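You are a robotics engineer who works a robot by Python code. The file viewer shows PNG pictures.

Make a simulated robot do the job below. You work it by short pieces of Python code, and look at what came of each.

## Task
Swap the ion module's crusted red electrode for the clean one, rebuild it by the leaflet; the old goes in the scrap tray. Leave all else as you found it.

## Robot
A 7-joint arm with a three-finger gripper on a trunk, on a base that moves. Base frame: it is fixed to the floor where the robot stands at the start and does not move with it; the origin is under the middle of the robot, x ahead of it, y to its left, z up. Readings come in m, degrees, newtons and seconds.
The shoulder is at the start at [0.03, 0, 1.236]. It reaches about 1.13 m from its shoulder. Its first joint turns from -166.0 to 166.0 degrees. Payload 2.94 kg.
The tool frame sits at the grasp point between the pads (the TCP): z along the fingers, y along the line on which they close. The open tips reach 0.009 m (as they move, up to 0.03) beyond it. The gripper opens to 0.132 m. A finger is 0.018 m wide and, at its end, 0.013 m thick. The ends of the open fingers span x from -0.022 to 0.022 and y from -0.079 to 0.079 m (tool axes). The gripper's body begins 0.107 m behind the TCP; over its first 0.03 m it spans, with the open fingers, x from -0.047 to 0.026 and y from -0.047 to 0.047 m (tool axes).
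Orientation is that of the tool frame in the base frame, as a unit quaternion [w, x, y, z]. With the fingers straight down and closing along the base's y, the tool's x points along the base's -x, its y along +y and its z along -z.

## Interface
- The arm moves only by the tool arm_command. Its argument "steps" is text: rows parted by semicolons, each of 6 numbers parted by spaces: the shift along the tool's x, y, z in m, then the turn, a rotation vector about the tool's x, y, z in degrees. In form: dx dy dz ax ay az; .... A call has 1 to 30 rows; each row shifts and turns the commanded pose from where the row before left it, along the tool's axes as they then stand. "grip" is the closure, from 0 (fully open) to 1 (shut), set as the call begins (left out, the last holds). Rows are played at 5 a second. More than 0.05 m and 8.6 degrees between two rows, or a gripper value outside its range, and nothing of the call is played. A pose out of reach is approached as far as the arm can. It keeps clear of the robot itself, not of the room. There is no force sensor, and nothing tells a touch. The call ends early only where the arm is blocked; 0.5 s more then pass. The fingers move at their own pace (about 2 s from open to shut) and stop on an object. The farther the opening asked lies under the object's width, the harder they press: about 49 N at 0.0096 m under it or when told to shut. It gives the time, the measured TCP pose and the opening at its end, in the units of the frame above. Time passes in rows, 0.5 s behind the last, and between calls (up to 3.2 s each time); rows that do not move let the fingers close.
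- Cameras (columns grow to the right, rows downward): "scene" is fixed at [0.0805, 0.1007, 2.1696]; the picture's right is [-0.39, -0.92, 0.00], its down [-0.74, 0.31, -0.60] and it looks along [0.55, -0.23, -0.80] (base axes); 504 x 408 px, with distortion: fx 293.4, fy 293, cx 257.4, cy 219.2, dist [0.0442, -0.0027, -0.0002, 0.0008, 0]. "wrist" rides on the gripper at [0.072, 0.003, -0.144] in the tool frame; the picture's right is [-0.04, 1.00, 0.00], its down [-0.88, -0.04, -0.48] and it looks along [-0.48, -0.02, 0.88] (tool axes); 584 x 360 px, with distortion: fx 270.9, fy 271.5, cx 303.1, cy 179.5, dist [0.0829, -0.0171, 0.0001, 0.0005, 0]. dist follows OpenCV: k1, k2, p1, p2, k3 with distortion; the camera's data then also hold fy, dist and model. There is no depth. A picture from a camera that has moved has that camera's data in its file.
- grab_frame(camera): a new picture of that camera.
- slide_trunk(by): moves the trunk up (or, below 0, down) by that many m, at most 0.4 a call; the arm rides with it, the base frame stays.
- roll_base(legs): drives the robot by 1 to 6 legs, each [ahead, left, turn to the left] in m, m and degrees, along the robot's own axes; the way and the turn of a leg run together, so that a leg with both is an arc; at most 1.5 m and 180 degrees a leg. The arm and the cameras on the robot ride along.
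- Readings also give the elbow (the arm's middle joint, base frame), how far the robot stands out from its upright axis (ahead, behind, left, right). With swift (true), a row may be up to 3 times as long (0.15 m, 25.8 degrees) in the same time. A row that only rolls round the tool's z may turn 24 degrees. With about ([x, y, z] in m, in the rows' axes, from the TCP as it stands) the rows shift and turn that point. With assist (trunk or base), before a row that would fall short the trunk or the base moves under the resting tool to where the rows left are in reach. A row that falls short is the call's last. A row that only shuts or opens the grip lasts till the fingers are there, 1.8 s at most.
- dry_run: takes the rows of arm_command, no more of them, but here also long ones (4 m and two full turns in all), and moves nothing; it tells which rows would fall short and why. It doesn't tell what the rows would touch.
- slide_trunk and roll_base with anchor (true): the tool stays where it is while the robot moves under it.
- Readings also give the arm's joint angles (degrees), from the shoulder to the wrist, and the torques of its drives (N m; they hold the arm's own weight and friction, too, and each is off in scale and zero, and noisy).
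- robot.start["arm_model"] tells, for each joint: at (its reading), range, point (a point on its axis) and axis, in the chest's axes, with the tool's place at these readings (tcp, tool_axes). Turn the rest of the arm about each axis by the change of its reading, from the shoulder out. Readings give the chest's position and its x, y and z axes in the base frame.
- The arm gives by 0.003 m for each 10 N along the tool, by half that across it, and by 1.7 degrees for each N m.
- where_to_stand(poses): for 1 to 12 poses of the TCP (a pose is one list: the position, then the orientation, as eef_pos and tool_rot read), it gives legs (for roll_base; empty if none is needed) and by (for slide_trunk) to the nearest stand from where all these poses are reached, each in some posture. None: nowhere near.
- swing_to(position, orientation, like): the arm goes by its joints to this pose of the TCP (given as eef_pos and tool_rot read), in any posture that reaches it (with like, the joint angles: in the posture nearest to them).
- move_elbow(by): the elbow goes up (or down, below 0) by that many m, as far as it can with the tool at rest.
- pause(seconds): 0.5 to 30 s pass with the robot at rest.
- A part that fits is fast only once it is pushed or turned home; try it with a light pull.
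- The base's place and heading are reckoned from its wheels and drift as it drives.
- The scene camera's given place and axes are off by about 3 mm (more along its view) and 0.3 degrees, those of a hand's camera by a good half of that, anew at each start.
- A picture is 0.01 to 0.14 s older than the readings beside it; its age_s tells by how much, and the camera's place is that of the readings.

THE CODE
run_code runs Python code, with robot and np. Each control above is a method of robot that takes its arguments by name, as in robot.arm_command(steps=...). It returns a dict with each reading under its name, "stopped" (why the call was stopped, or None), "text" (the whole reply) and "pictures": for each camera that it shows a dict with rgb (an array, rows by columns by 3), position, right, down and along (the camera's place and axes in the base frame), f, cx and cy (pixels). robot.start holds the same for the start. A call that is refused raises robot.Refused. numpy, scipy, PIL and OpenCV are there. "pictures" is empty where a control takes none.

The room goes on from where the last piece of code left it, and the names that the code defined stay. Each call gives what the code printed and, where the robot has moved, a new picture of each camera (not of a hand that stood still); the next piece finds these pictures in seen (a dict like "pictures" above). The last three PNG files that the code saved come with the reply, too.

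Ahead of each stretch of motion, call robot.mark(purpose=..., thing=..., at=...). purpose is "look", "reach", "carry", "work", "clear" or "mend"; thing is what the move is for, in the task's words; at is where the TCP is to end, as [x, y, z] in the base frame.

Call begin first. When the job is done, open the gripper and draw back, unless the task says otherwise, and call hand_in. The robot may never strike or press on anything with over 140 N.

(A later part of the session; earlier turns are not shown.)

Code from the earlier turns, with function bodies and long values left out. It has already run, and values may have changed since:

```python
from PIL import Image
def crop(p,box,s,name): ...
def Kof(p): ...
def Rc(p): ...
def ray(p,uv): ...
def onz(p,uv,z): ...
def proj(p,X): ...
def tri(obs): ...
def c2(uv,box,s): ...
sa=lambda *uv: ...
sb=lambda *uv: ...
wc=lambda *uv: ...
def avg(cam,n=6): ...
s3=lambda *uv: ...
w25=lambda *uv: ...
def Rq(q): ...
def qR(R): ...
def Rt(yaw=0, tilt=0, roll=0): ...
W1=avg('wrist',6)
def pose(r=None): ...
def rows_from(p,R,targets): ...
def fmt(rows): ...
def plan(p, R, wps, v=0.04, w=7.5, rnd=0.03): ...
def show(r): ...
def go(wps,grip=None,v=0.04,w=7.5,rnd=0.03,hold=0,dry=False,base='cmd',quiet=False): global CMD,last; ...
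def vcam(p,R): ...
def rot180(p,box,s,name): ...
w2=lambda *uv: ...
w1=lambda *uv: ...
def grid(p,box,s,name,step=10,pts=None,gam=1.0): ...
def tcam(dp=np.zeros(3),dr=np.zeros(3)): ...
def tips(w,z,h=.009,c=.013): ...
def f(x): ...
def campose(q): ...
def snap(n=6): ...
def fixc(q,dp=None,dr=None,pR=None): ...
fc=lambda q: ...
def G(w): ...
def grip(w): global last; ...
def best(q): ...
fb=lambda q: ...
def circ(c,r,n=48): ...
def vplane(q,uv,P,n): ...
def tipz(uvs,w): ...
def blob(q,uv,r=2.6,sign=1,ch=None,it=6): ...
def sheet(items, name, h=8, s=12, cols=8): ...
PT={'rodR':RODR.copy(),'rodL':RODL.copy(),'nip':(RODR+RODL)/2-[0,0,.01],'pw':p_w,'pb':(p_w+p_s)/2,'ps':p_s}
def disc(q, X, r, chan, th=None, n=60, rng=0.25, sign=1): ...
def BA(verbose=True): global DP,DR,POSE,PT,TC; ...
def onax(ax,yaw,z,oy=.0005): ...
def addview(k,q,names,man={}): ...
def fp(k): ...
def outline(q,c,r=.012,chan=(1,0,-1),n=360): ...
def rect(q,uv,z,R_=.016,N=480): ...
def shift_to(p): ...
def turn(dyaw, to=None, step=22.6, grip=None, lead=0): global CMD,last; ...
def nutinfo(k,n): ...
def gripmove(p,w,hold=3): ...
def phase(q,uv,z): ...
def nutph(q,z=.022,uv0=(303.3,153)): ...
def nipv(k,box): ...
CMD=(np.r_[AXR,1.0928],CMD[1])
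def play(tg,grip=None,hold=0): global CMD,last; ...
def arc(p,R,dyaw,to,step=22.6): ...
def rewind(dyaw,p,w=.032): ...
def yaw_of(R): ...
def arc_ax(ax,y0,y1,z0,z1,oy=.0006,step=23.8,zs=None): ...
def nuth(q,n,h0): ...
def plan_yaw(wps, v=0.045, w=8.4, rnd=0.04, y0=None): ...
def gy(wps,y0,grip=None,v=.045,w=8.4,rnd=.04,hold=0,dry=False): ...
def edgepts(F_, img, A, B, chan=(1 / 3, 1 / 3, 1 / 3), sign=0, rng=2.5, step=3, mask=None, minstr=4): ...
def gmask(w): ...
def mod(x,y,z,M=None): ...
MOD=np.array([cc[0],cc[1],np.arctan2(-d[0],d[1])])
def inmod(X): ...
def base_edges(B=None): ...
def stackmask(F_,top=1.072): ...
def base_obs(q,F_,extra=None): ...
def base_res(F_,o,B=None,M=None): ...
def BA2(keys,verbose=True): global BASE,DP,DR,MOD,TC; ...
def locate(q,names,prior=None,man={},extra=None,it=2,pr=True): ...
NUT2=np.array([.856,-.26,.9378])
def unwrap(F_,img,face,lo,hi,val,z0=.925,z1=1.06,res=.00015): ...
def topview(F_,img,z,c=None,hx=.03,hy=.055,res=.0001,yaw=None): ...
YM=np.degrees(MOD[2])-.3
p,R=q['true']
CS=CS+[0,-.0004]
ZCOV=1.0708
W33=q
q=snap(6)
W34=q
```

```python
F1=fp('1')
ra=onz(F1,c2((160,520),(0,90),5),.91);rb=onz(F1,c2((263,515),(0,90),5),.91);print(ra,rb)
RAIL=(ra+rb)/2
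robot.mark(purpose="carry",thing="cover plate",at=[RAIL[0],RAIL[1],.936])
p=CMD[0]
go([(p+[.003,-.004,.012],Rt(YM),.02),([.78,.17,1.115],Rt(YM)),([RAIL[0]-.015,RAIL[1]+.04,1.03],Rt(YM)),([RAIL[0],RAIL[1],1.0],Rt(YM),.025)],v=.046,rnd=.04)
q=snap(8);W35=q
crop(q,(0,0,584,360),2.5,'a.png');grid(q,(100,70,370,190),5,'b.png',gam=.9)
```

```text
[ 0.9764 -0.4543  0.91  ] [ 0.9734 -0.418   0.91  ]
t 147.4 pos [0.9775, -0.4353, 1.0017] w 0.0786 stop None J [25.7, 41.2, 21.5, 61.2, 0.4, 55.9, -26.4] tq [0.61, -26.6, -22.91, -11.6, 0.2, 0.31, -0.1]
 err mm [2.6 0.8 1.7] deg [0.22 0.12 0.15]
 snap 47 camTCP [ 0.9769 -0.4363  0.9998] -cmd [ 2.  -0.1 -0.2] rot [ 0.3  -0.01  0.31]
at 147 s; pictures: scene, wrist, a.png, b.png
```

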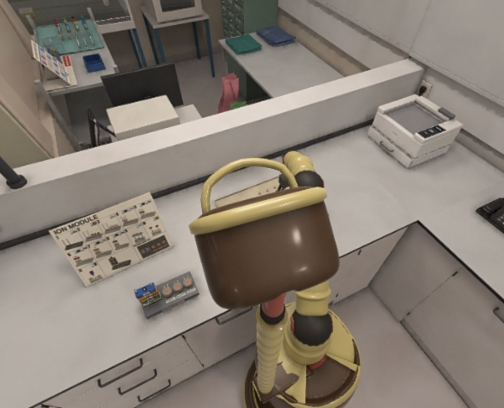

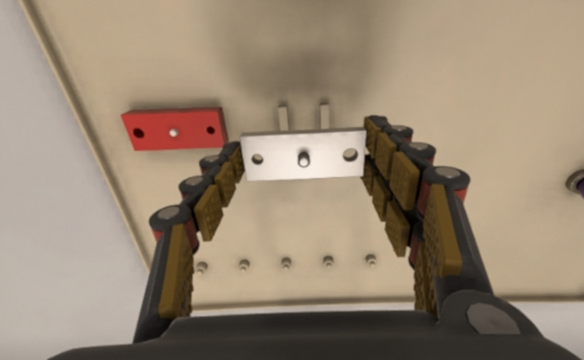

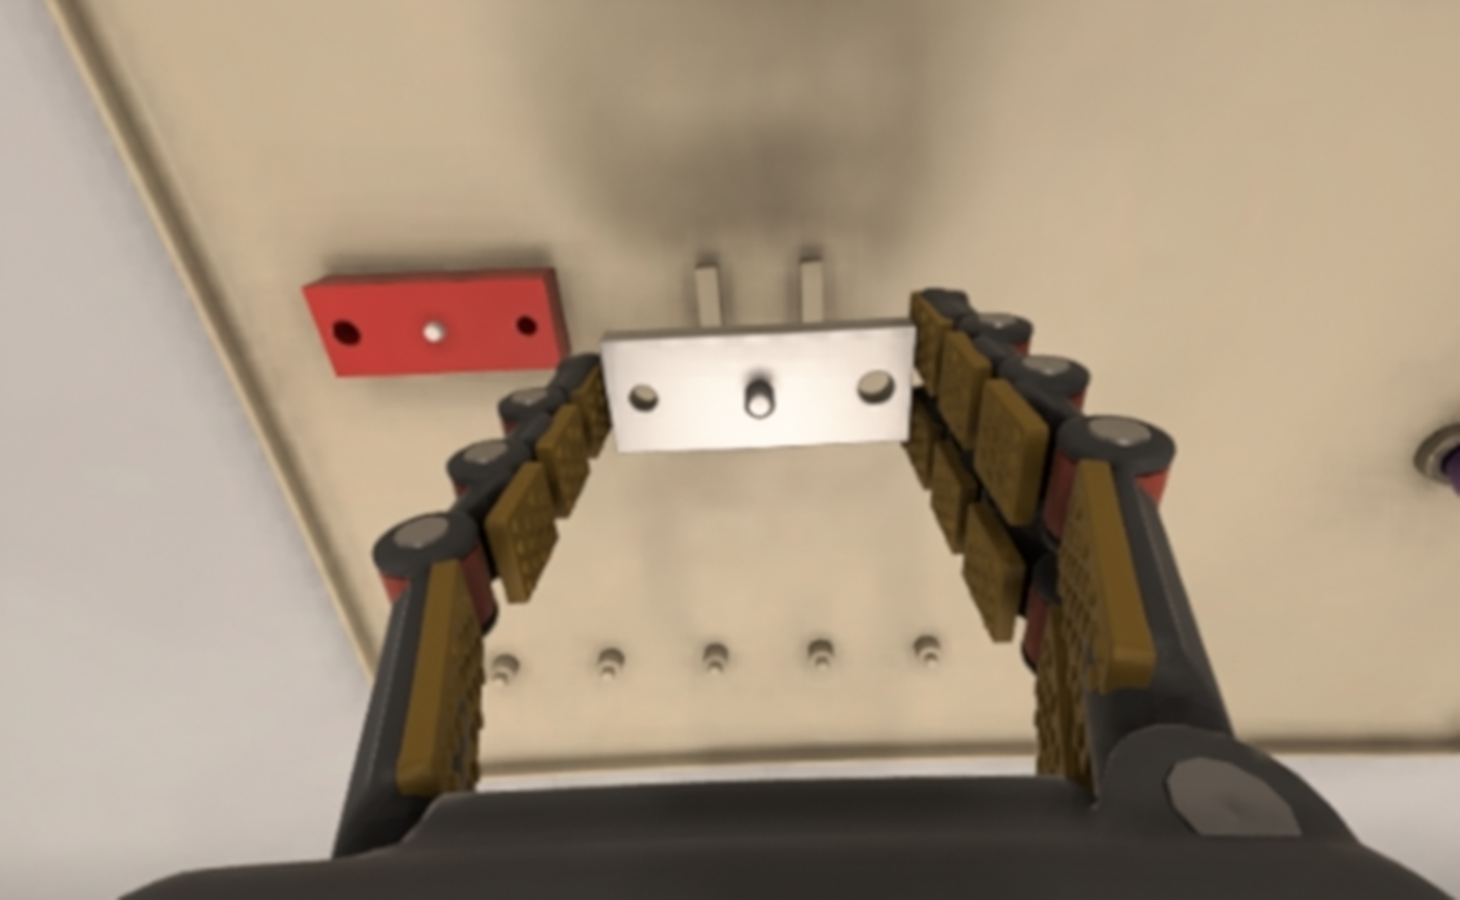

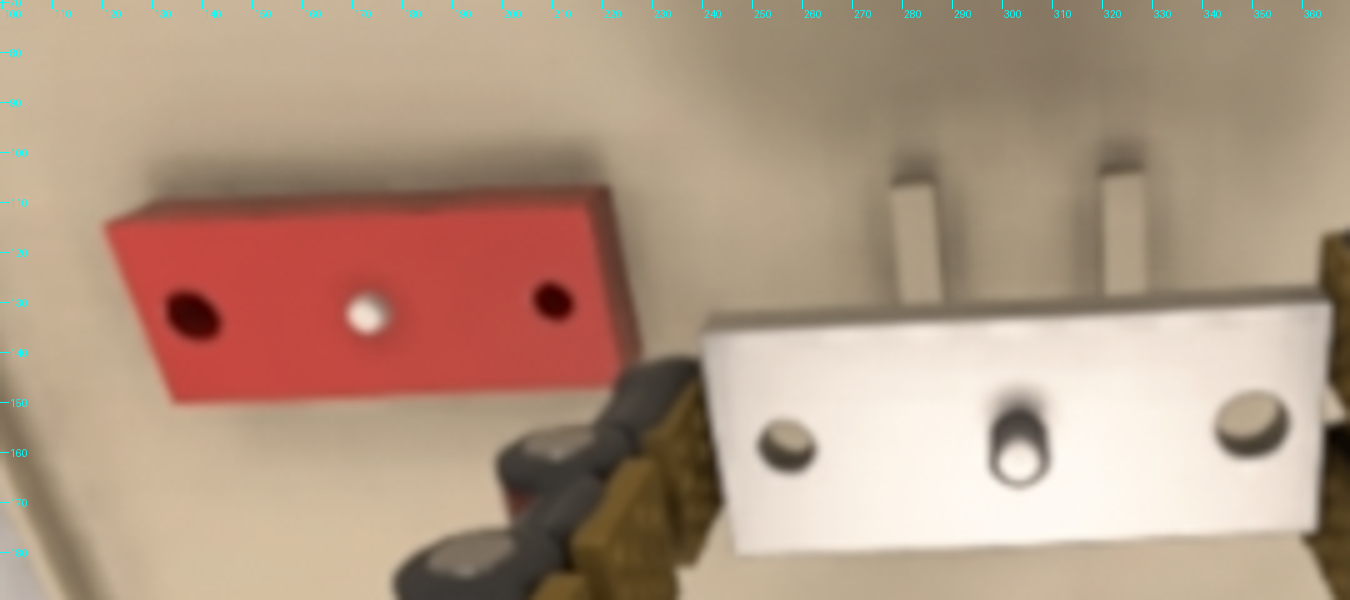

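```python
F35=fb(W35);F35.pop('pose')
grid(W1,(0,175,70,215),18,'a.png',gam=1.3)
for z in(.907,.909,.911):
    print(z,[onz(F35,uv,z) for uv in[(282,106.5),(324,104.3)]],np.linalg.norm(onz(F35,(282,106.5),z)-onz(F35,(324,104.3),z)))
for z in(.919,.921,.923):
    hs=[onz(F35,uv,z) for uv in[(138.2,132.4),(210,129.7)]];cs=[onz(F35,uv,z) for uv in[(120.5,114.4),(217,110.3),(223.5,146.8),(134.3,150.3)]]
    print(z,hs,np.linalg.norm(hs[0]-hs[1]),np.linalg.norm(cs[0]-cs[1]),np.linalg.norm(cs[0]-cs[3]),np.mean(cs,0),np.degrees(np.arctan2(-(hs[1]-hs[0])[0],(hs[1]-hs[0])[1])))
print(tri([(F35,(282,106.5)),(F1,(28.3,187.3))]),tri([(F35,(324,104.3)),(F1,(48.7,186.2))]))
print(best(W35)[0])
```

```text
0.907 [array([ 0.9632, -0.4543,  0.907 ]), array([ 0.9601, -0.4184,  0.907 ])] 0.03603839982109398
0.909 [array([ 0.9627, -0.4542,  0.909 ]), array([ 0.9596, -0.4186,  0.909 ])] 0.03573252735996599
0.911 [array([ 0.9622, -0.4541,  0.911 ]), array([ 0.9592, -0.4188,  0.911 ])] 0.035426654898838006
0.919 [array([ 0.9872, -0.5732,  0.919 ]), array([ 0.9821, -0.5142,  0.919 ])] 0.05919970693670388 0.07686627404312671 0.0308744188390132 [ 0.9847 -0.5436  0.919 ] 4.908269708951668
0.921 [array([ 0.9865, -0.572 ,  0.921 ]), array([ 0.9814, -0.5135,  0.921 ])] 0.05867029511092629 0.07617887343613726 0.030598314728145476 [ 0.984  -0.5427  0.921 ] 4.90826970895172
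0.923 [array([ 0.9857, -0.5708,  0.923 ]), array([ 0.9808, -0.5129,  0.923 ])] 0.0581408832851487 0.07549147282914768 0.030322210617277866 [ 0.9833 -0.5417  0.923 ] 4.908269708951773
(array([ 0.9626, -0.454 ,  0.9101]), [array([0.1, 0.2]), array([-0.1, -0.1])]) (array([ 0.9595, -0.4186,  0.91  ]), [array([0. , 0.2]), array([-0. , -0.1])])
[ 0.9762 -0.4359  1.0004]
at 147 s; pictures: a.png
```

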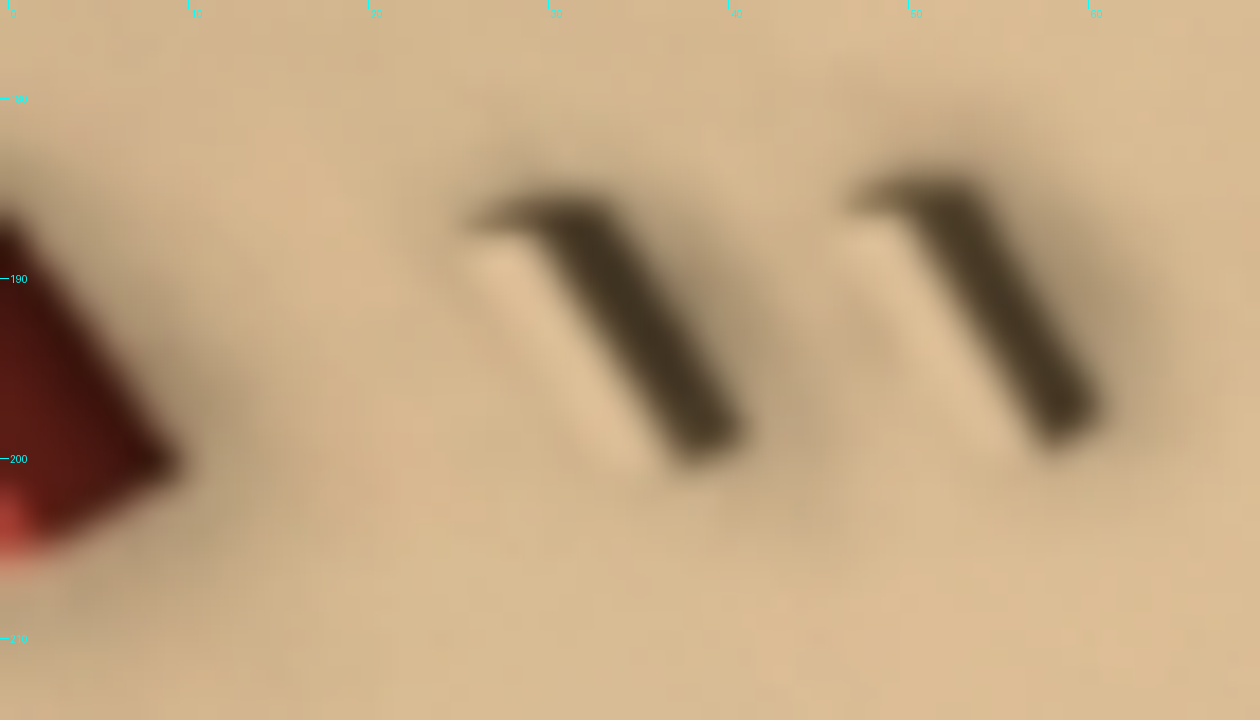

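```python
COVP=np.array([.9755,-.432,.935])
go([(COVP+[0,0,.012],Rt(YM),.025),(COVP,Rt(YM),.006)],rnd=.004)
qa=snap(6)
robot.mark(purpose="clear",thing="cover plate",at=list(COVP+[0,0,.04]))
grip(.091)
qb=snap(8);COVpic=qb
grid(qa,(190,100,430,200),6,'a.png',gam=.9);grid(qb,(190,100,430,200),6,'b.png',gam=.9);grid(qb,(60,110,240,200),8,'c.png',gam=.9)
```

```text
t 148.7 pos [0.9782, -0.4308, 0.9369] w 0.0786 stop None J [25.3, 45.6, 23.2, 59.9, 0.4, 51.3, -26.1] tq [-1.09, -25.48, -20.97, -10.44, 0.52, -0.14, -0.05]
 err mm [2.7 1.2 1.9] deg [0.22 0.12 0.15]
 snap 48 camTCP [ 0.9785 -0.4316  0.9362] -cmd [3.  0.4 1.2] rot [0.32 0.01 0.25]
t 150.6 pos [0.9778, -0.4312, 0.9361] w 0.0913 stop None J [25.4, 45.1, 23.5, 60.4, 0.5, 50.3, -26.1] tq [0.71, -26.77, -21.64, -10.34, 0.2, 0.22, -0.07]
 snap 49 camTCP [ 0.978  -0.4321  0.9357] -cmd [ 2.5 -0.1  0.7] rot [ 0.17 -0.37  0.26]
at 151 s; pictures: scene, wrist, a.png, b.png, c.png
```

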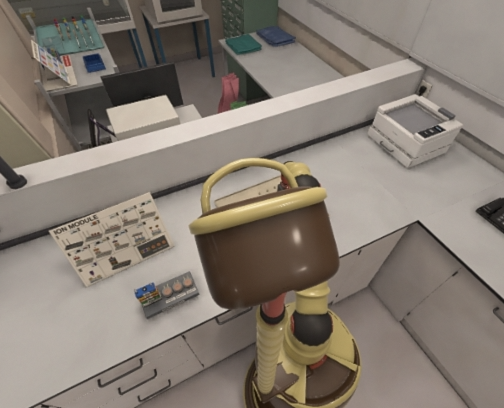

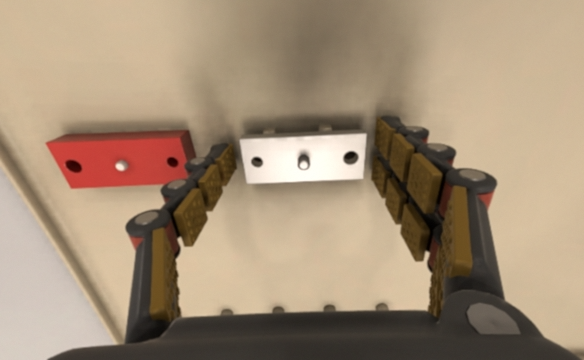

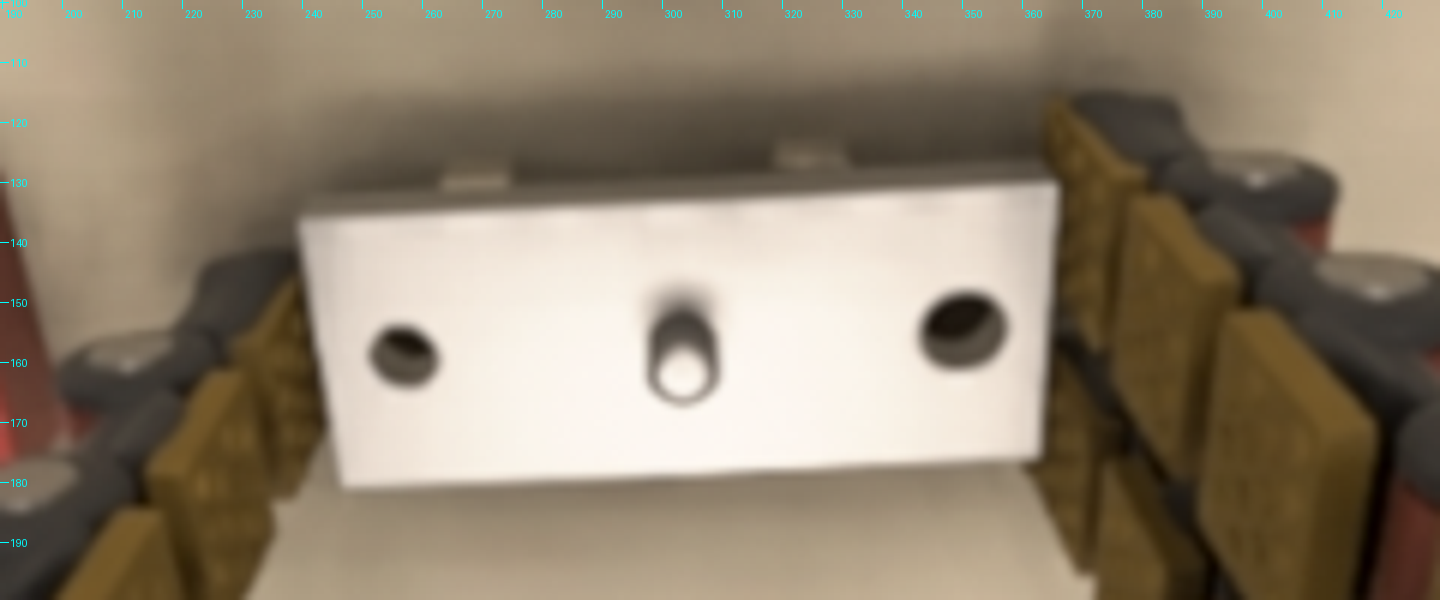

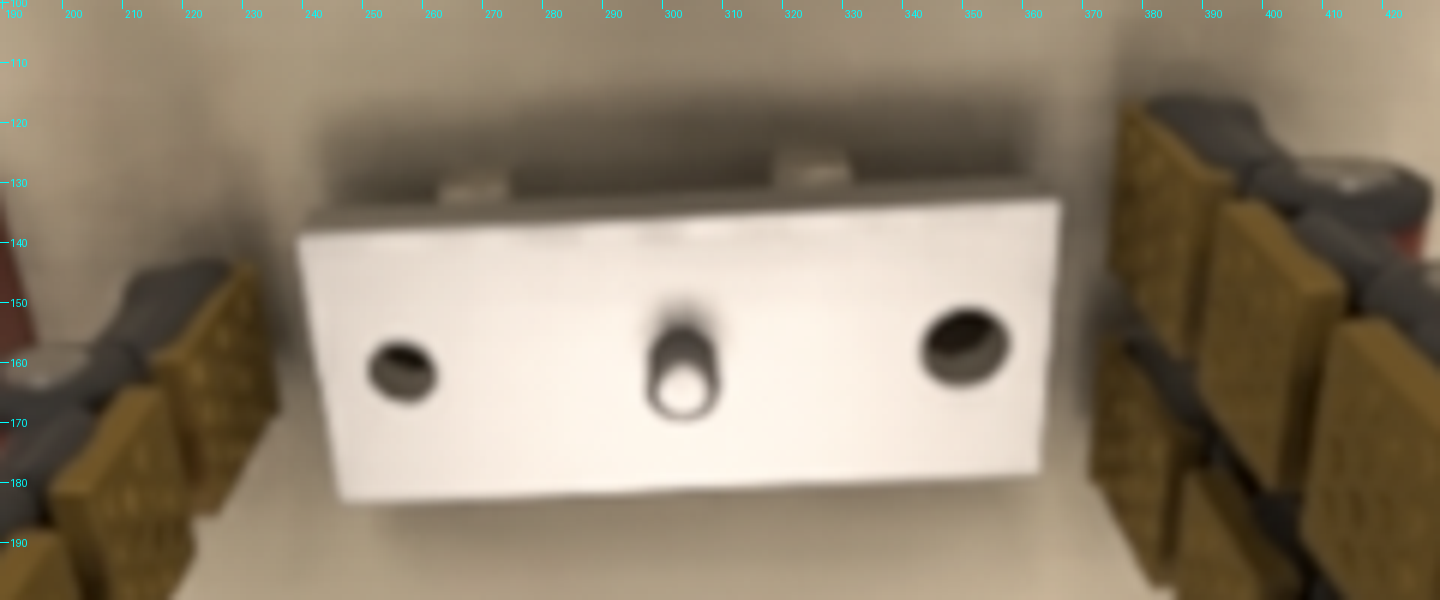

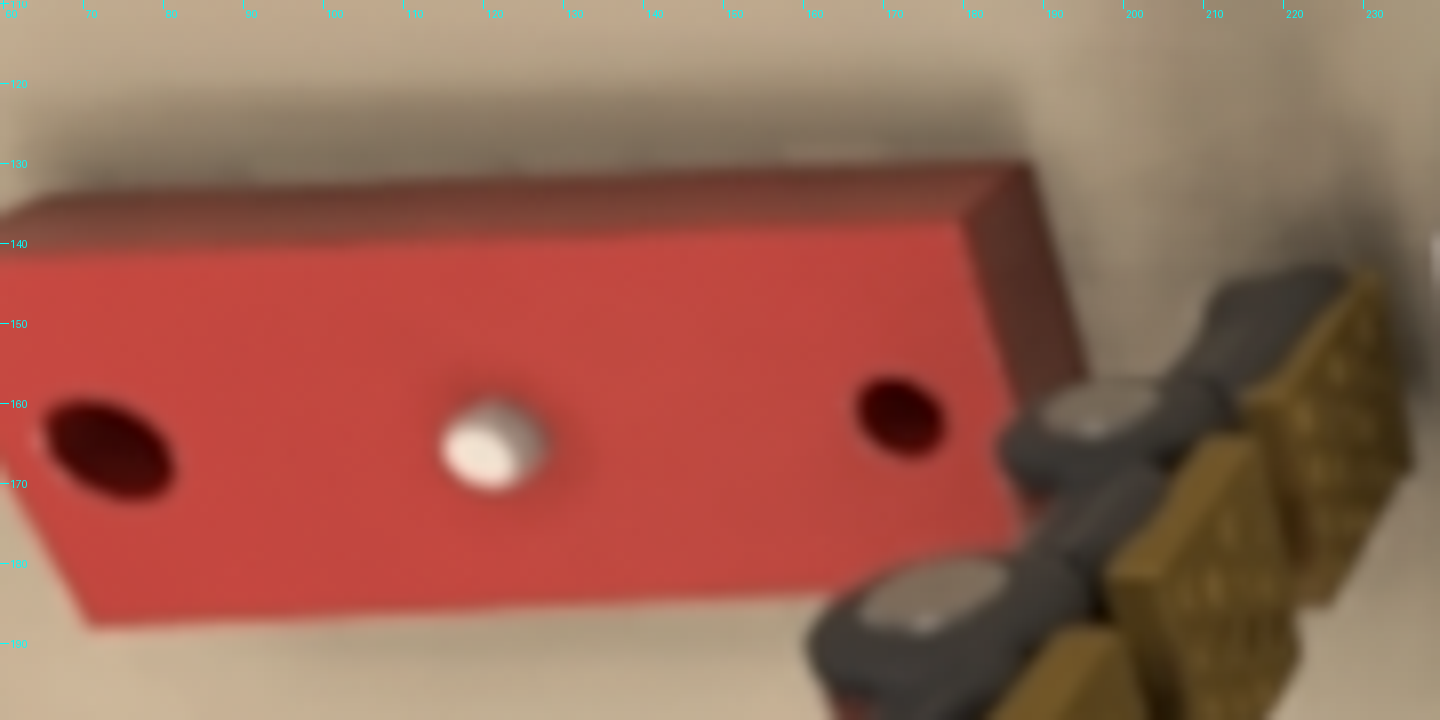

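```python
ZB=1.0533
robot.mark(purpose="reach",thing="blue electrode",at=[*CS,ZB])
p=CMD[0]
go([(p+[0,0,.04],Rt(YM),.025),([.79,.10,1.115],Rt(YM)),([CS[0]+.003,CS[1]-.015,1.125],Rt(YM)),([*CS,1.095],Rt(YM),.025),([*CS,ZB+.008],Rt(YM),.02),([*CS,ZB],Rt(YM),.008)],v=.046,rnd=.03)
q=snap(6);W36=q;locate(q,['ps','pb','pw'])
p,R=q['true'];print('centre in tool',R.T@(mod(0,0,1.041)-p)*1e3,'yaw',yaw_of(R))
grid(q,(190,80,430,210),6,'a.png',gam=.7);Image.fromarray(topview(q['F'],q['rgb'],1.041,hx=.024)).save('b.png')
```

```text
t 156.6 pos [0.721, 0.3312, 1.0553] w 0.0913 stop None J [-44.8, 25.6, 26.0, 75.6, 0.0, 52.3, 44.4] tq [-0.49, -23.07, -20.76, -11.0, -0.03, 0.05, -0.04]
 err mm [-2.5 -0.3  2. ] deg [ 0.23 -0.11  0.26]
 snap 50 camTCP [0.7227 0.331  1.0547] -cmd [-0.8 -0.5  1.4] rot [ 0.22 -0.1   0.27]
  true [0.7223 0.331  1.0545] -cmd [-1.1 -0.5  1.2] [ 0.16 -0.07  0.2 ] {'ps': [-0.0, 0.1], 'pb': [0.1, 0.0], 'pw': [0.1, -0.1]} 12 0.07
centre in tool [-0.3044  0.0439 13.4847] yaw 4.643284190620378
at 157 s; pictures: scene, wrist, a.png, b.png
```

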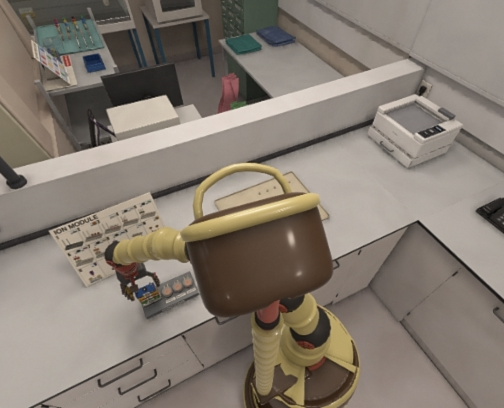

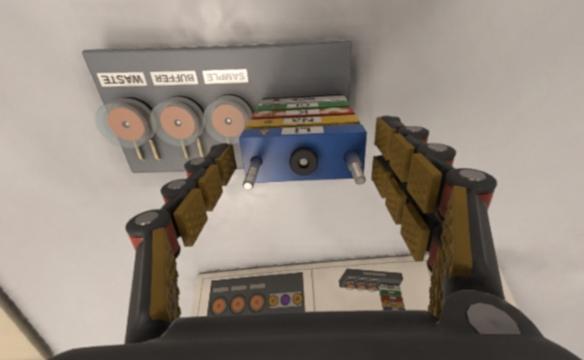

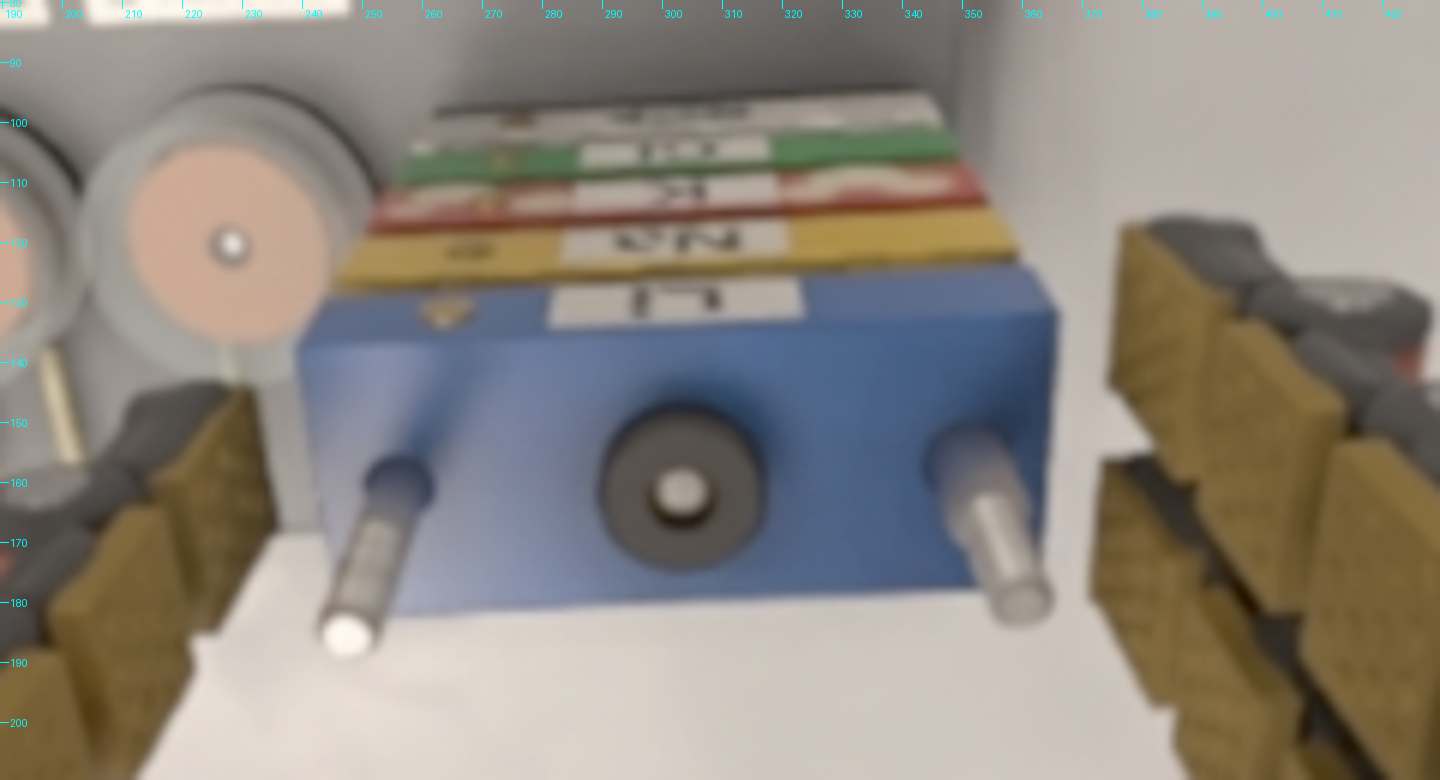

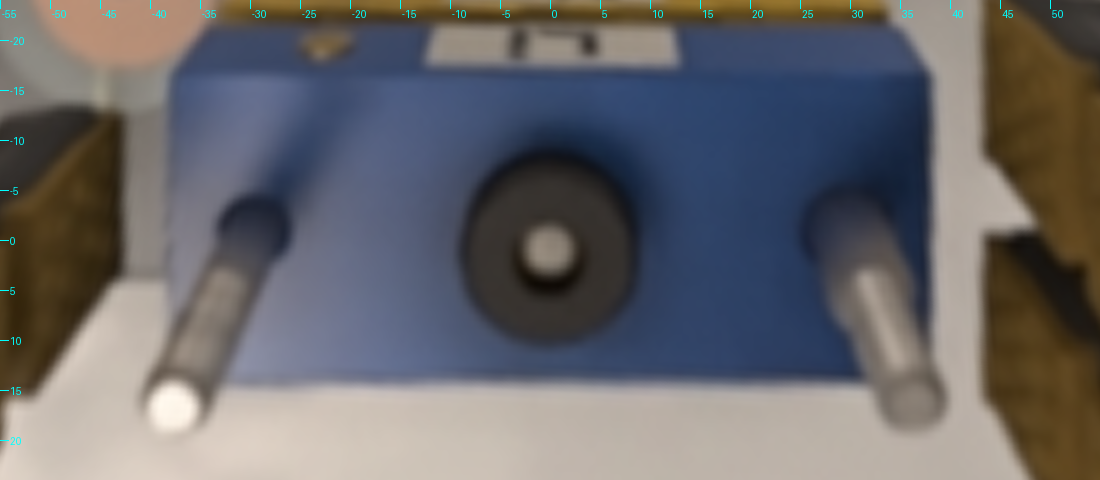

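```python
Fq=fb(COVpic);Fq.pop('pose')
for z in(.916,.917,.918,.919):
    a=onz(Fq,(179.6,137.4),z);o,d=ray(Fq,(188.3,129.6));t=np.dot(a[:2]-o[:2],d[:2])/np.dot(d[:2],d[:2])
    print(z,a,o+d*t,np.linalg.norm(onz(Fq,(73.3,165.7),z)-onz(Fq,(172.2,161.7),z)))
grip(.072)
q=snap(6);W37=q;locate(q,['ps','pb','pw'])
robot.mark(purpose="work",thing="blue electrode",at=[*CS,ZB+.058])
go([([*CS,ZB+.008],Rt(YM),.003)])
q=snap(6);W38=q;locate(q,['ps','pb','pw'])
grid(W37,(190,80,430,210),6,'a.png',gam=.7);grid(W38,(190,80,430,210),6,'b.png',gam=.7)
```

```text
0.916 [ 0.9677 -0.5083  0.916 ] [ 0.9676 -0.5083  0.9013] 0.06092405404595941
0.917 [ 0.9673 -0.5078  0.917 ] [ 0.9672 -0.5079  0.9024] 0.06054647907580461
0.918 [ 0.9669 -0.5073  0.918 ] [ 0.9668 -0.5074  0.9035] 0.06016890410564984
0.919 [ 0.9665 -0.5069  0.919 ] [ 0.9664 -0.507   0.9046] 0.059791329135495154
t 157.5 pos [0.7208, 0.3317, 1.0555] w 0.0779 stop None J [-44.9, 25.8, 25.9, 75.4, 0.0, 52.5, 44.4] tq [-0.63, -22.28, -20.94, -10.9, 0.19, 0.01, -0.01]
 snap 51 camTCP [0.7213 0.3311 1.0545] -cmd [-2.1 -0.4  1.2] rot [ 0.02 -0.04  0.23]
  true [0.722  0.3316 1.0547] -cmd [-1.4  0.1  1.4] [ 0.03 -0.08  0.21] {'ps': [-0.1, 0.1], 'pb': [0.1, -0.0], 'pw': [0.1, -0.2]} 15 0.14
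t 158.4 pos [0.7213, 0.3316, 1.0638] w 0.0779 stop None J [-44.8, 25.4, 25.5, 75.4, 0.0, 53.2, 44.4] tq [0.15, -22.42, -21.59, -11.56, 0.26, 0.0, -0.07]
 err mm [-2.2  0.1  2.5] deg [ 0.12 -0.11  0.26]
 snap 52 camTCP [0.7228 0.3305 1.0624] -cmd [-0.6 -1.   1.1] rot [ 0.1  -0.05  0.22]
  true [0.7225 0.3315 1.0624] -cmd [-1.  -0.   1.1] [ 0.07 -0.08  0.2 ] {'ps': [-0.0, 0.1], 'pb': [0.1, -0.0], 'pw': [0.0, -0.2]} 16 0.16
at 158 s; pictures: scene, wrist, a.png, b.png
```

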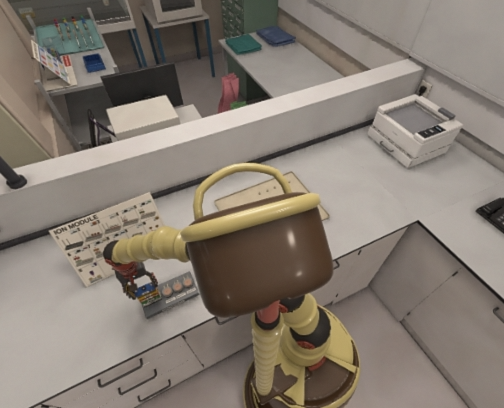

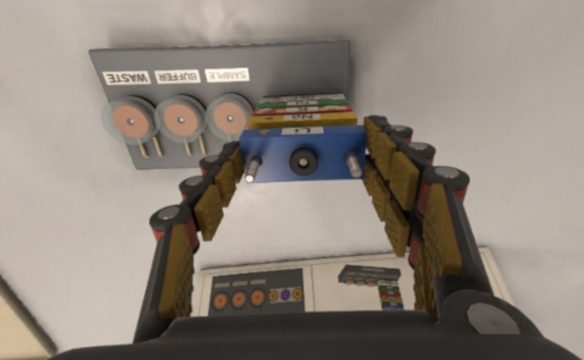

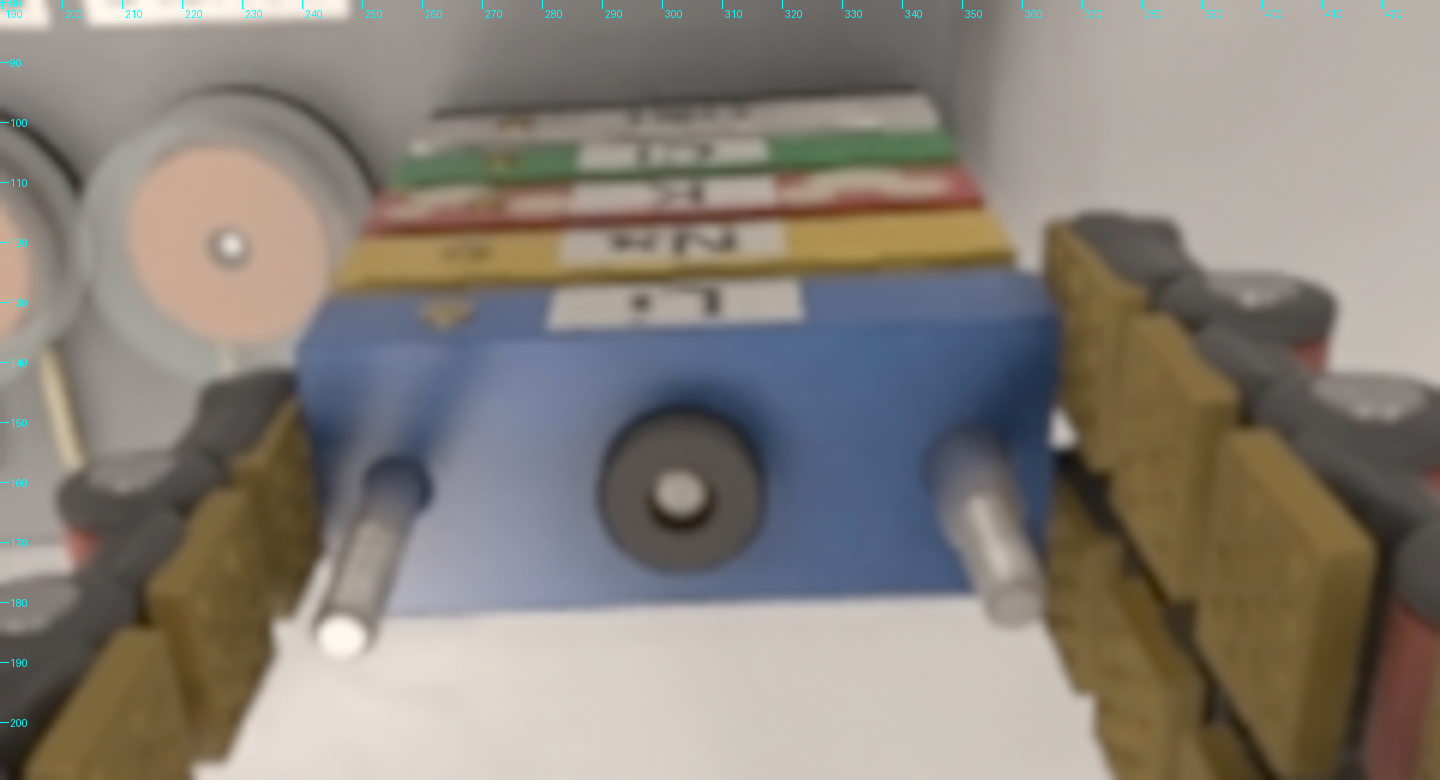

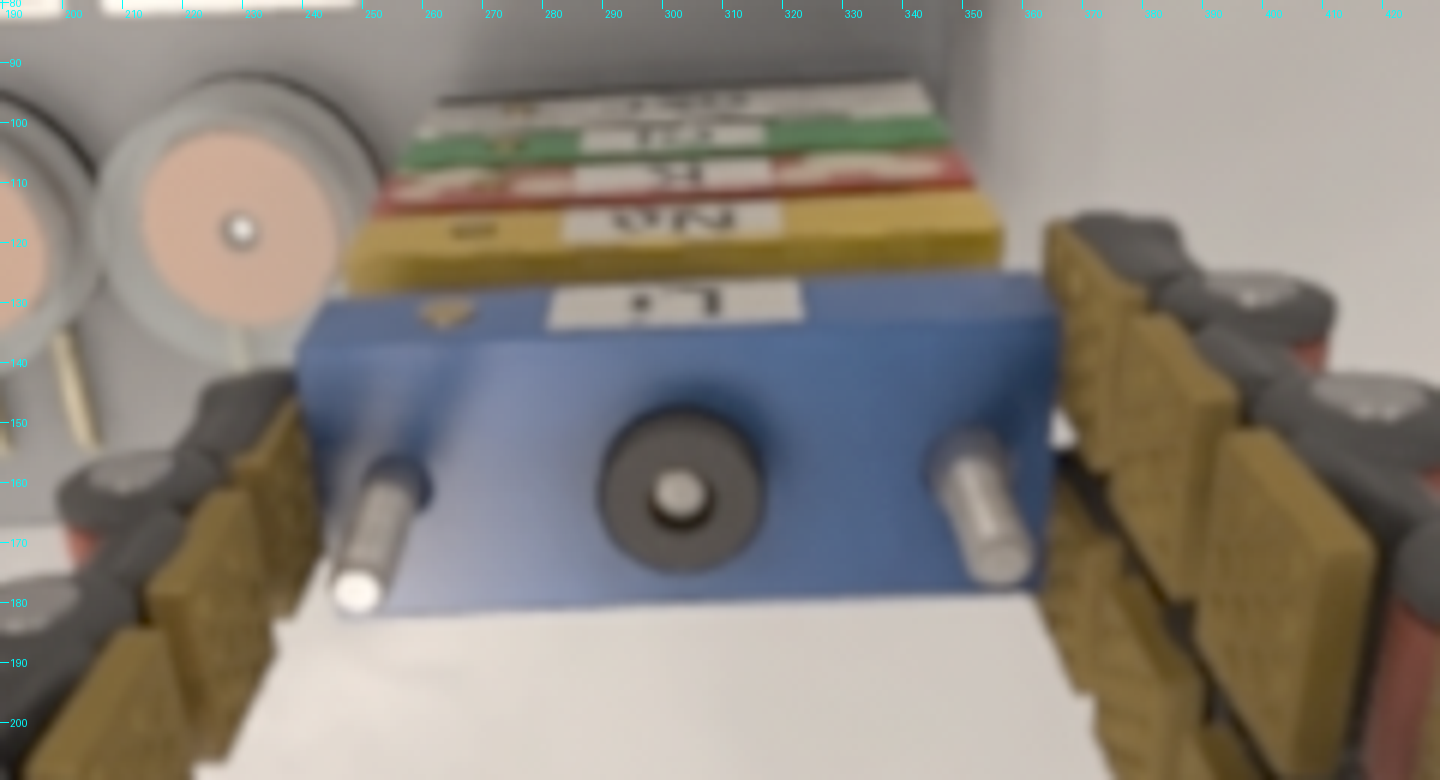

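```python
BLUP=np.array([.94,-.235,.9335])
robot.mark(purpose="carry",thing="blue electrode",at=list(BLUP))
go([([*CS,1.108],Rt(YM),.014),([CS[0],CS[1],1.122],Rt(YM),.02),([.78,.17,1.125],Rt(YM)),([BLUP[0]-.01,BLUP[1]+.03,1.0],Rt(YM)),(BLUP+[0,0,.014],Rt(YM),.025),(BLUP,Rt(YM),.006)],v=.046,rnd=.03)
qa=snap(6)
grid(qa,(190,100,430,200),6,'a.png',gam=.9)
```

```text
t 163.4 pos [0.9431, -0.2341, 0.9353] w 0.0779 stop None J [10.2, 33.9, 28.8, 75.5, 0.4, 41.4, -10.9] tq [0.5, -23.79, -19.17, -9.84, 0.22, 0.25, -0.09]
 err mm [3.1 0.9 1.8] deg [ 0.12 -0.22  0.26]
 snap 53 camTCP [ 0.9419 -0.2358  0.9347] -cmd [ 1.9 -0.8  1.2] rot [ 0.15 -0.17  0.24]
at 163 s; pictures: scene, wrist, a.png
```

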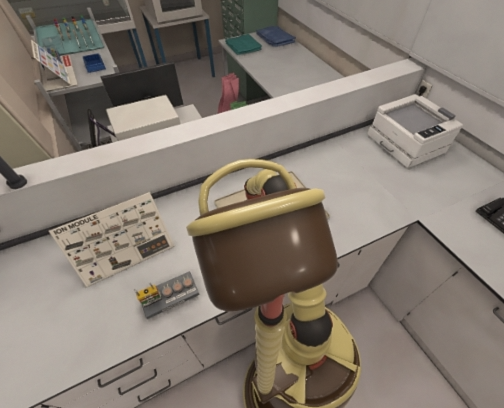

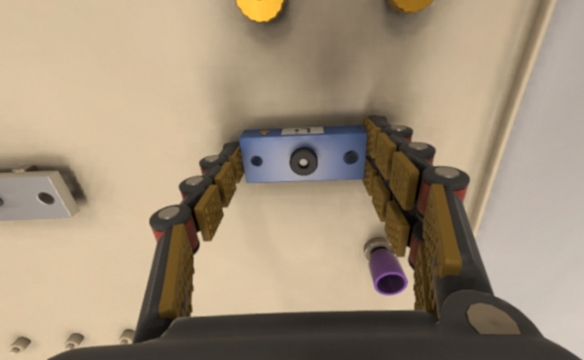

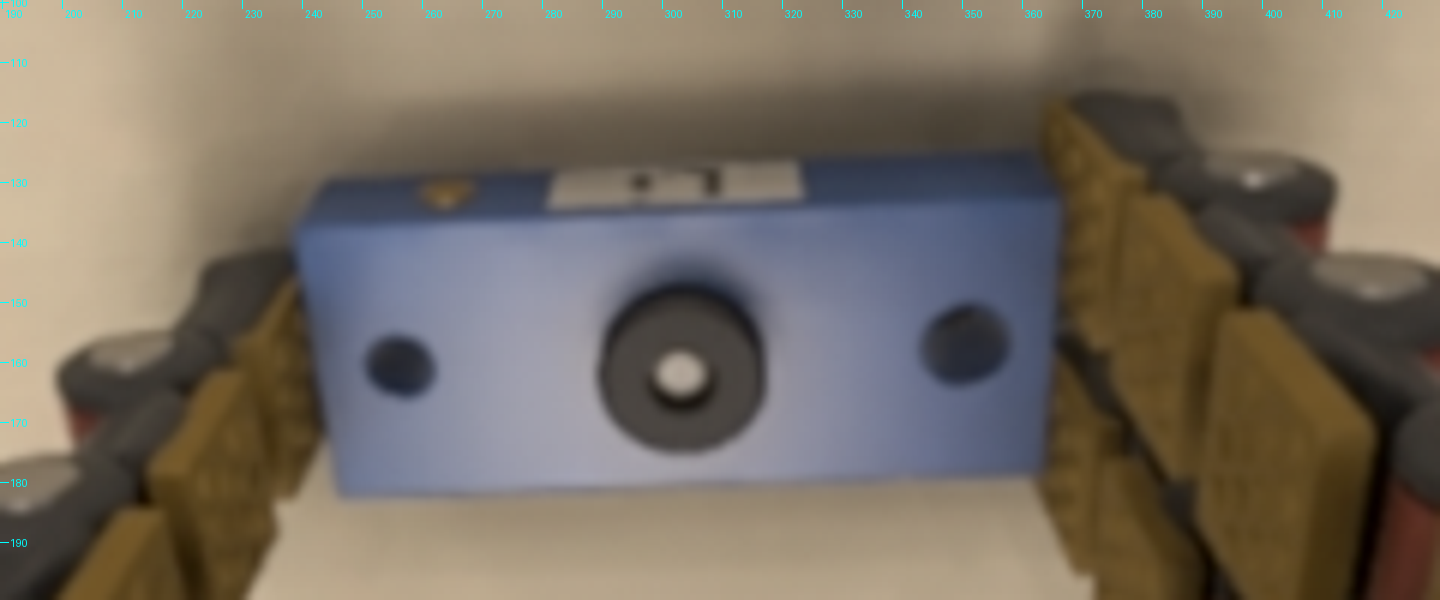

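```python
BLUheld=qa
robot.mark(purpose="clear",thing="blue electrode",at=list(BLUP+[0,0,.04]))
grip(.091)
qb=snap(6);BLUpic=qb
grid(qb,(190,100,430,200),6,'a.png',gam=.9)
ZY=ZB-.0225
robot.mark(purpose="reach",thing="yellow electrode",at=[*CS,ZY])
p=CMD[0];CS=CS+[.0003,0]
go([(p+[0,0,.045],Rt(YM),.025),([.79,.13,1.115],Rt(YM)),([CS[0]+.003,CS[1]-.015,1.125],Rt(YM)),([*CS,1.095],Rt(YM),.025),([*CS,ZY+.008],Rt(YM),.022),([*CS,ZY],Rt(YM),.008)],v=.046,rnd=.03)
q=snap(6);W39=q;locate(q,['ps','pb','pw'])
p,R=q['true'];print('centre in tool',R.T@(mod(0,0,1.0163)-p)*1e3,'yaw',yaw_of(R))
grid(q,(190,80,430,230),6,'b.png',gam=.8);Image.fromarray(topview(q['F'],q['rgb'],1.0163,hx=.024)).save('c.png')
```

```text
t 164.7 pos [0.9415, -0.2332, 0.9353] w 0.0912 stop None J [10.1, 33.8, 28.8, 75.5, 0.3, 41.4, -10.8] tq [0.27, -24.04, -20.22, -9.6, 0.02, 0.13, -0.03]
 snap 54 camTCP [ 0.9422 -0.2352  0.9347] -cmd [ 2.2 -0.2  1.2] rot [ 0.24 -0.14  0.31]
t 169.9 pos [0.7217, 0.3323, 1.0326] w 0.0912 stop None J [-44.8, 27.6, 25.6, 76.2, 0.0, 50.1, 44.4] tq [0.74, -23.25, -20.76, -10.55, 0.2, 0.03, -0.08]
 err mm [-2.1  0.8  1.8] deg [ 0.   -0.11  0.26]
 snap 55 camTCP [0.7217 0.3314 1.0316] -cmd [-2.  -0.1  0.8] rot [ 0.07 -0.08  0.2 ]
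  true [0.7226 0.332  1.0314] -cmd [-1.1  0.5  0.6] [-0.   -0.06  0.19] {'ps': [-0.0, 0.1], 'pb': [0.1, -0.0], 'pw': [0.1, -0.2]} 14 0.1
centre in tool [ 0.0651 -0.8742 15.0667] yaw 4.631257993833349
at 170 s; pictures: scene, wrist, a.png, b.png, c.png
```

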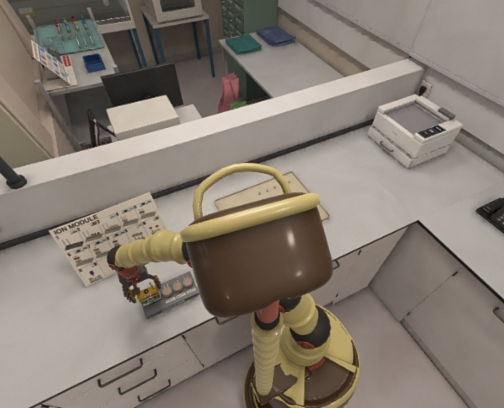

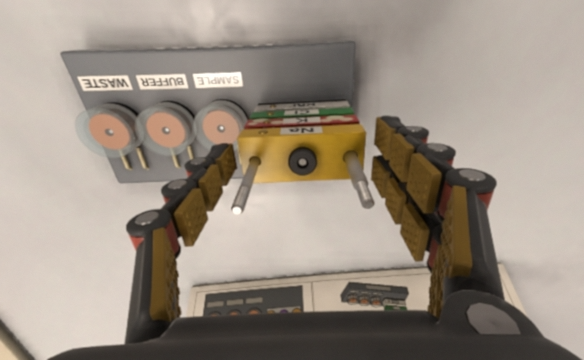

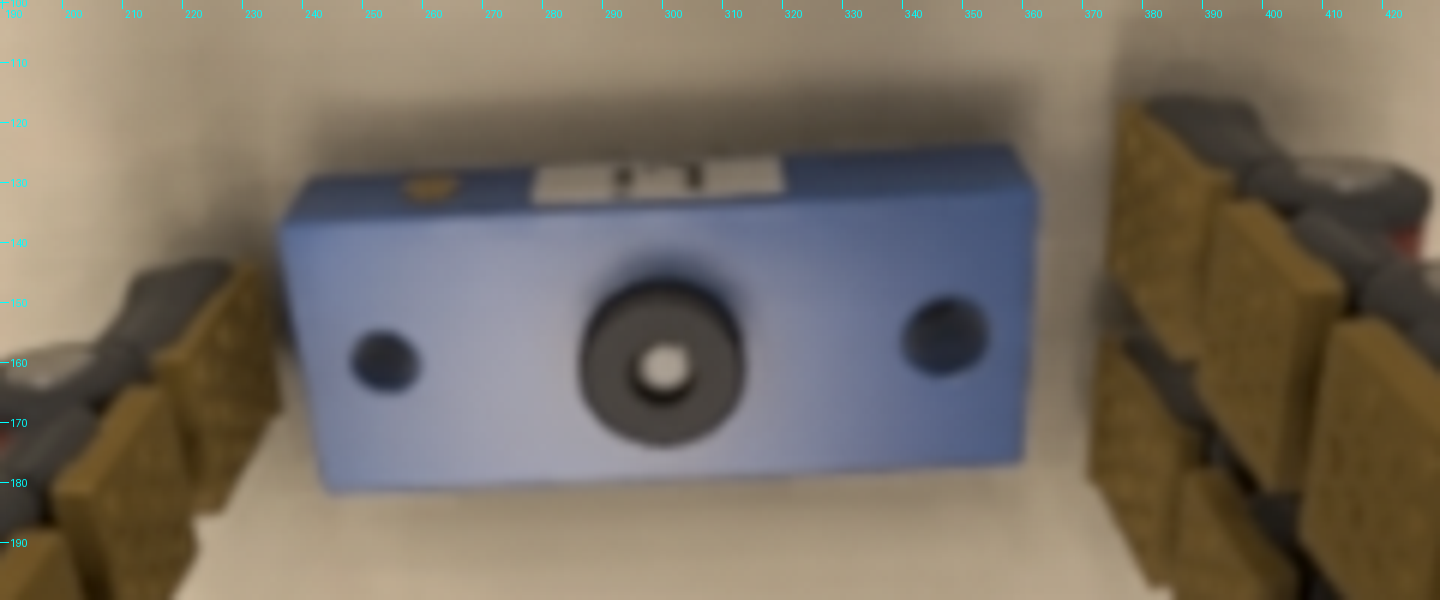

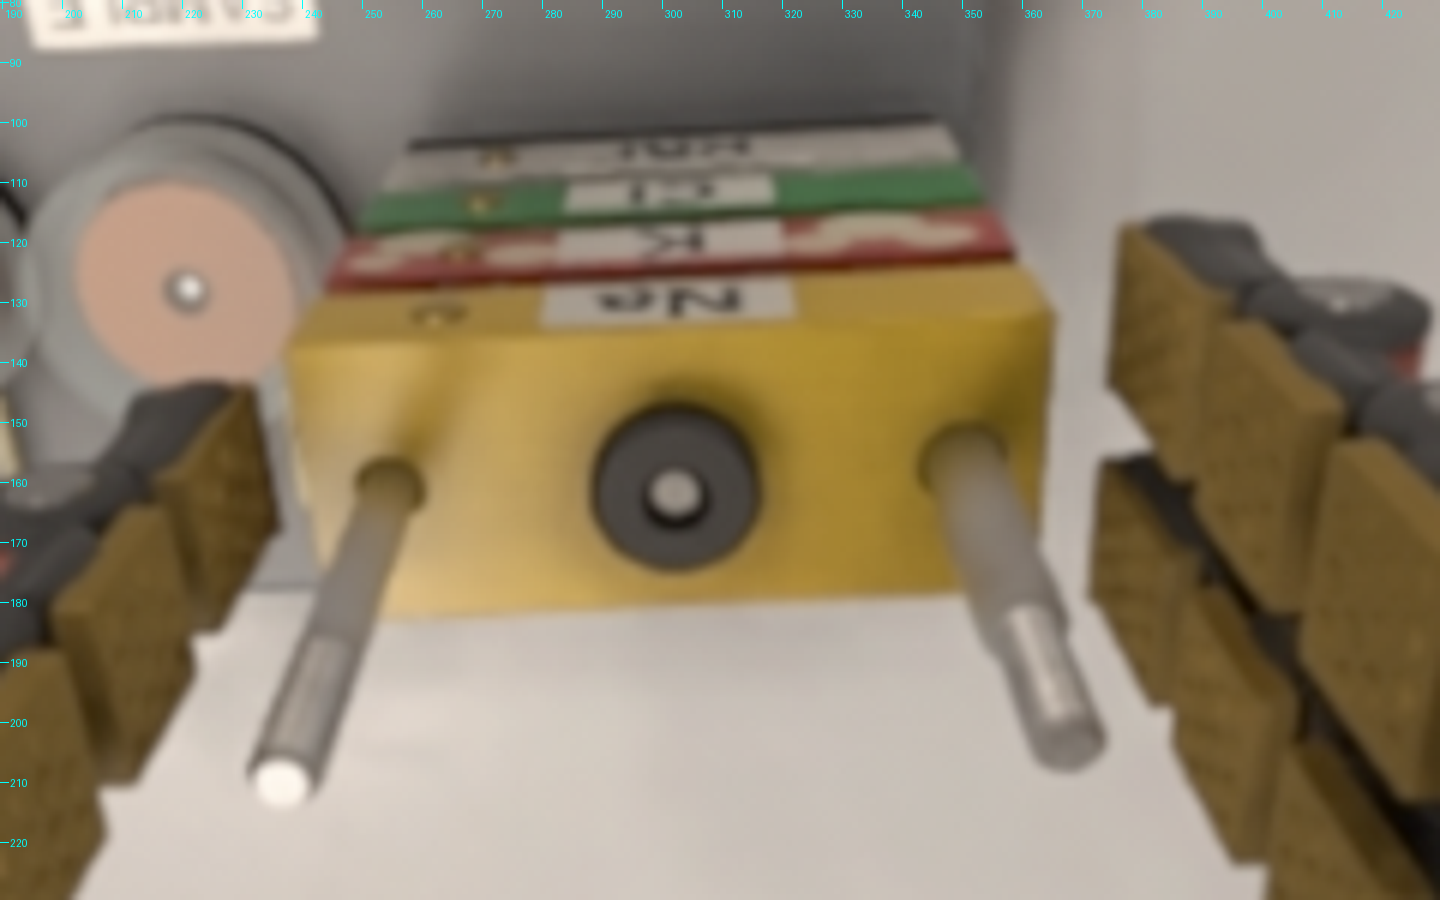

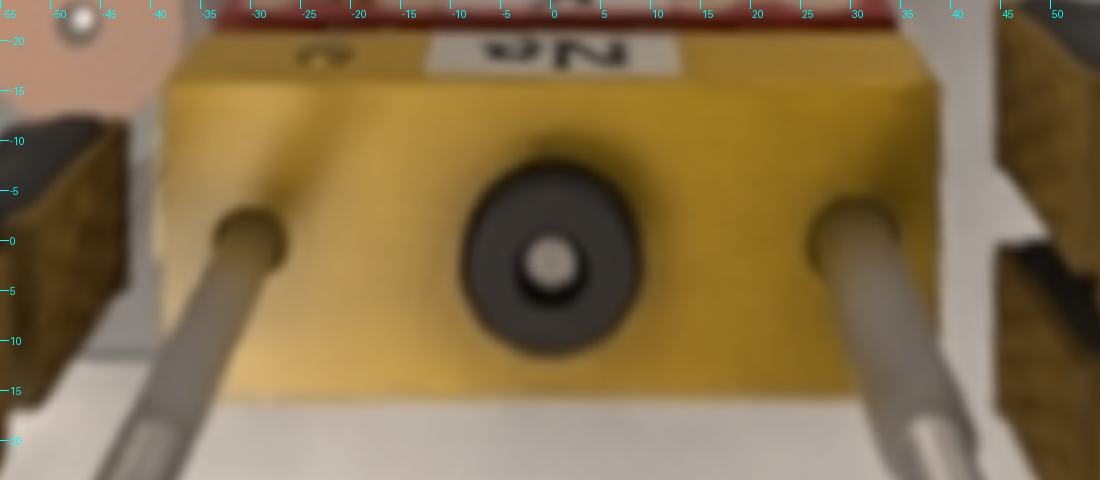

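```python
CS=CS+[0,-.0006]
go([([*CS,ZY],Rt(YM))],grip=G(.072),hold=3)
q=snap(6);W40=q;locate(q,['ps','pb','pw'])
robot.mark(purpose="work",thing="yellow electrode",at=[*CS,1.11])
go([([*CS,ZY+.008],Rt(YM),.003)])
q=snap(6);W41=q;locate(q,['ps','pb','pw'])
grid(W41,(190,80,430,210),6,'b.png',gam=.8)
```

```text
t 171.7 pos [0.7222, 0.3307, 1.0333] w 0.078 stop None J [-44.8, 27.6, 25.6, 76.2, 0.0, 50.2, 44.3] tq [0.03, -23.07, -20.56, -10.48, 0.08, 0.06, -0.06]
 err mm [-1.6 -0.2  2.5] deg [0.   0.   0.26]
 snap 56 camTCP [0.7216 0.3301 1.0328] -cmd [-2.1 -0.9  2. ] rot [ 0.09 -0.04  0.28]
  true [0.7227 0.331  1.0319] -cmd [-1.1  0.1  1.1] [ 0.   -0.01  0.21] {'ps': [0.0, 0.2], 'pb': [0.1, -0.1], 'pw': [0.1, -0.3]} 17 0.12
t 172.6 pos [0.7227, 0.3305, 1.0385] w 0.078 stop None J [-44.8, 27.1, 25.3, 76.4, 0.0, 50.9, 44.3] tq [0.14, -22.65, -21.01, -10.76, 0.27, 0.33, -0.07]
 err mm [-1.1 -0.4 -0.3] deg [0.   0.   0.26]
 snap 57 camTCP [0.7216 0.3303 1.0388] -cmd [-2.2 -0.6 -0. ] rot [ 0.07 -0.07  0.27]
  true [0.7223 0.3307 1.0392] -cmd [-1.5 -0.2  0.4] [-0.02 -0.01  0.22] {'ps': [-0.0, 0.1], 'pb': [0.1, -0.0], 'pw': [0.1, -0.2]} 16 0.1
at 173 s; pictures: scene, wrist, b.png
```

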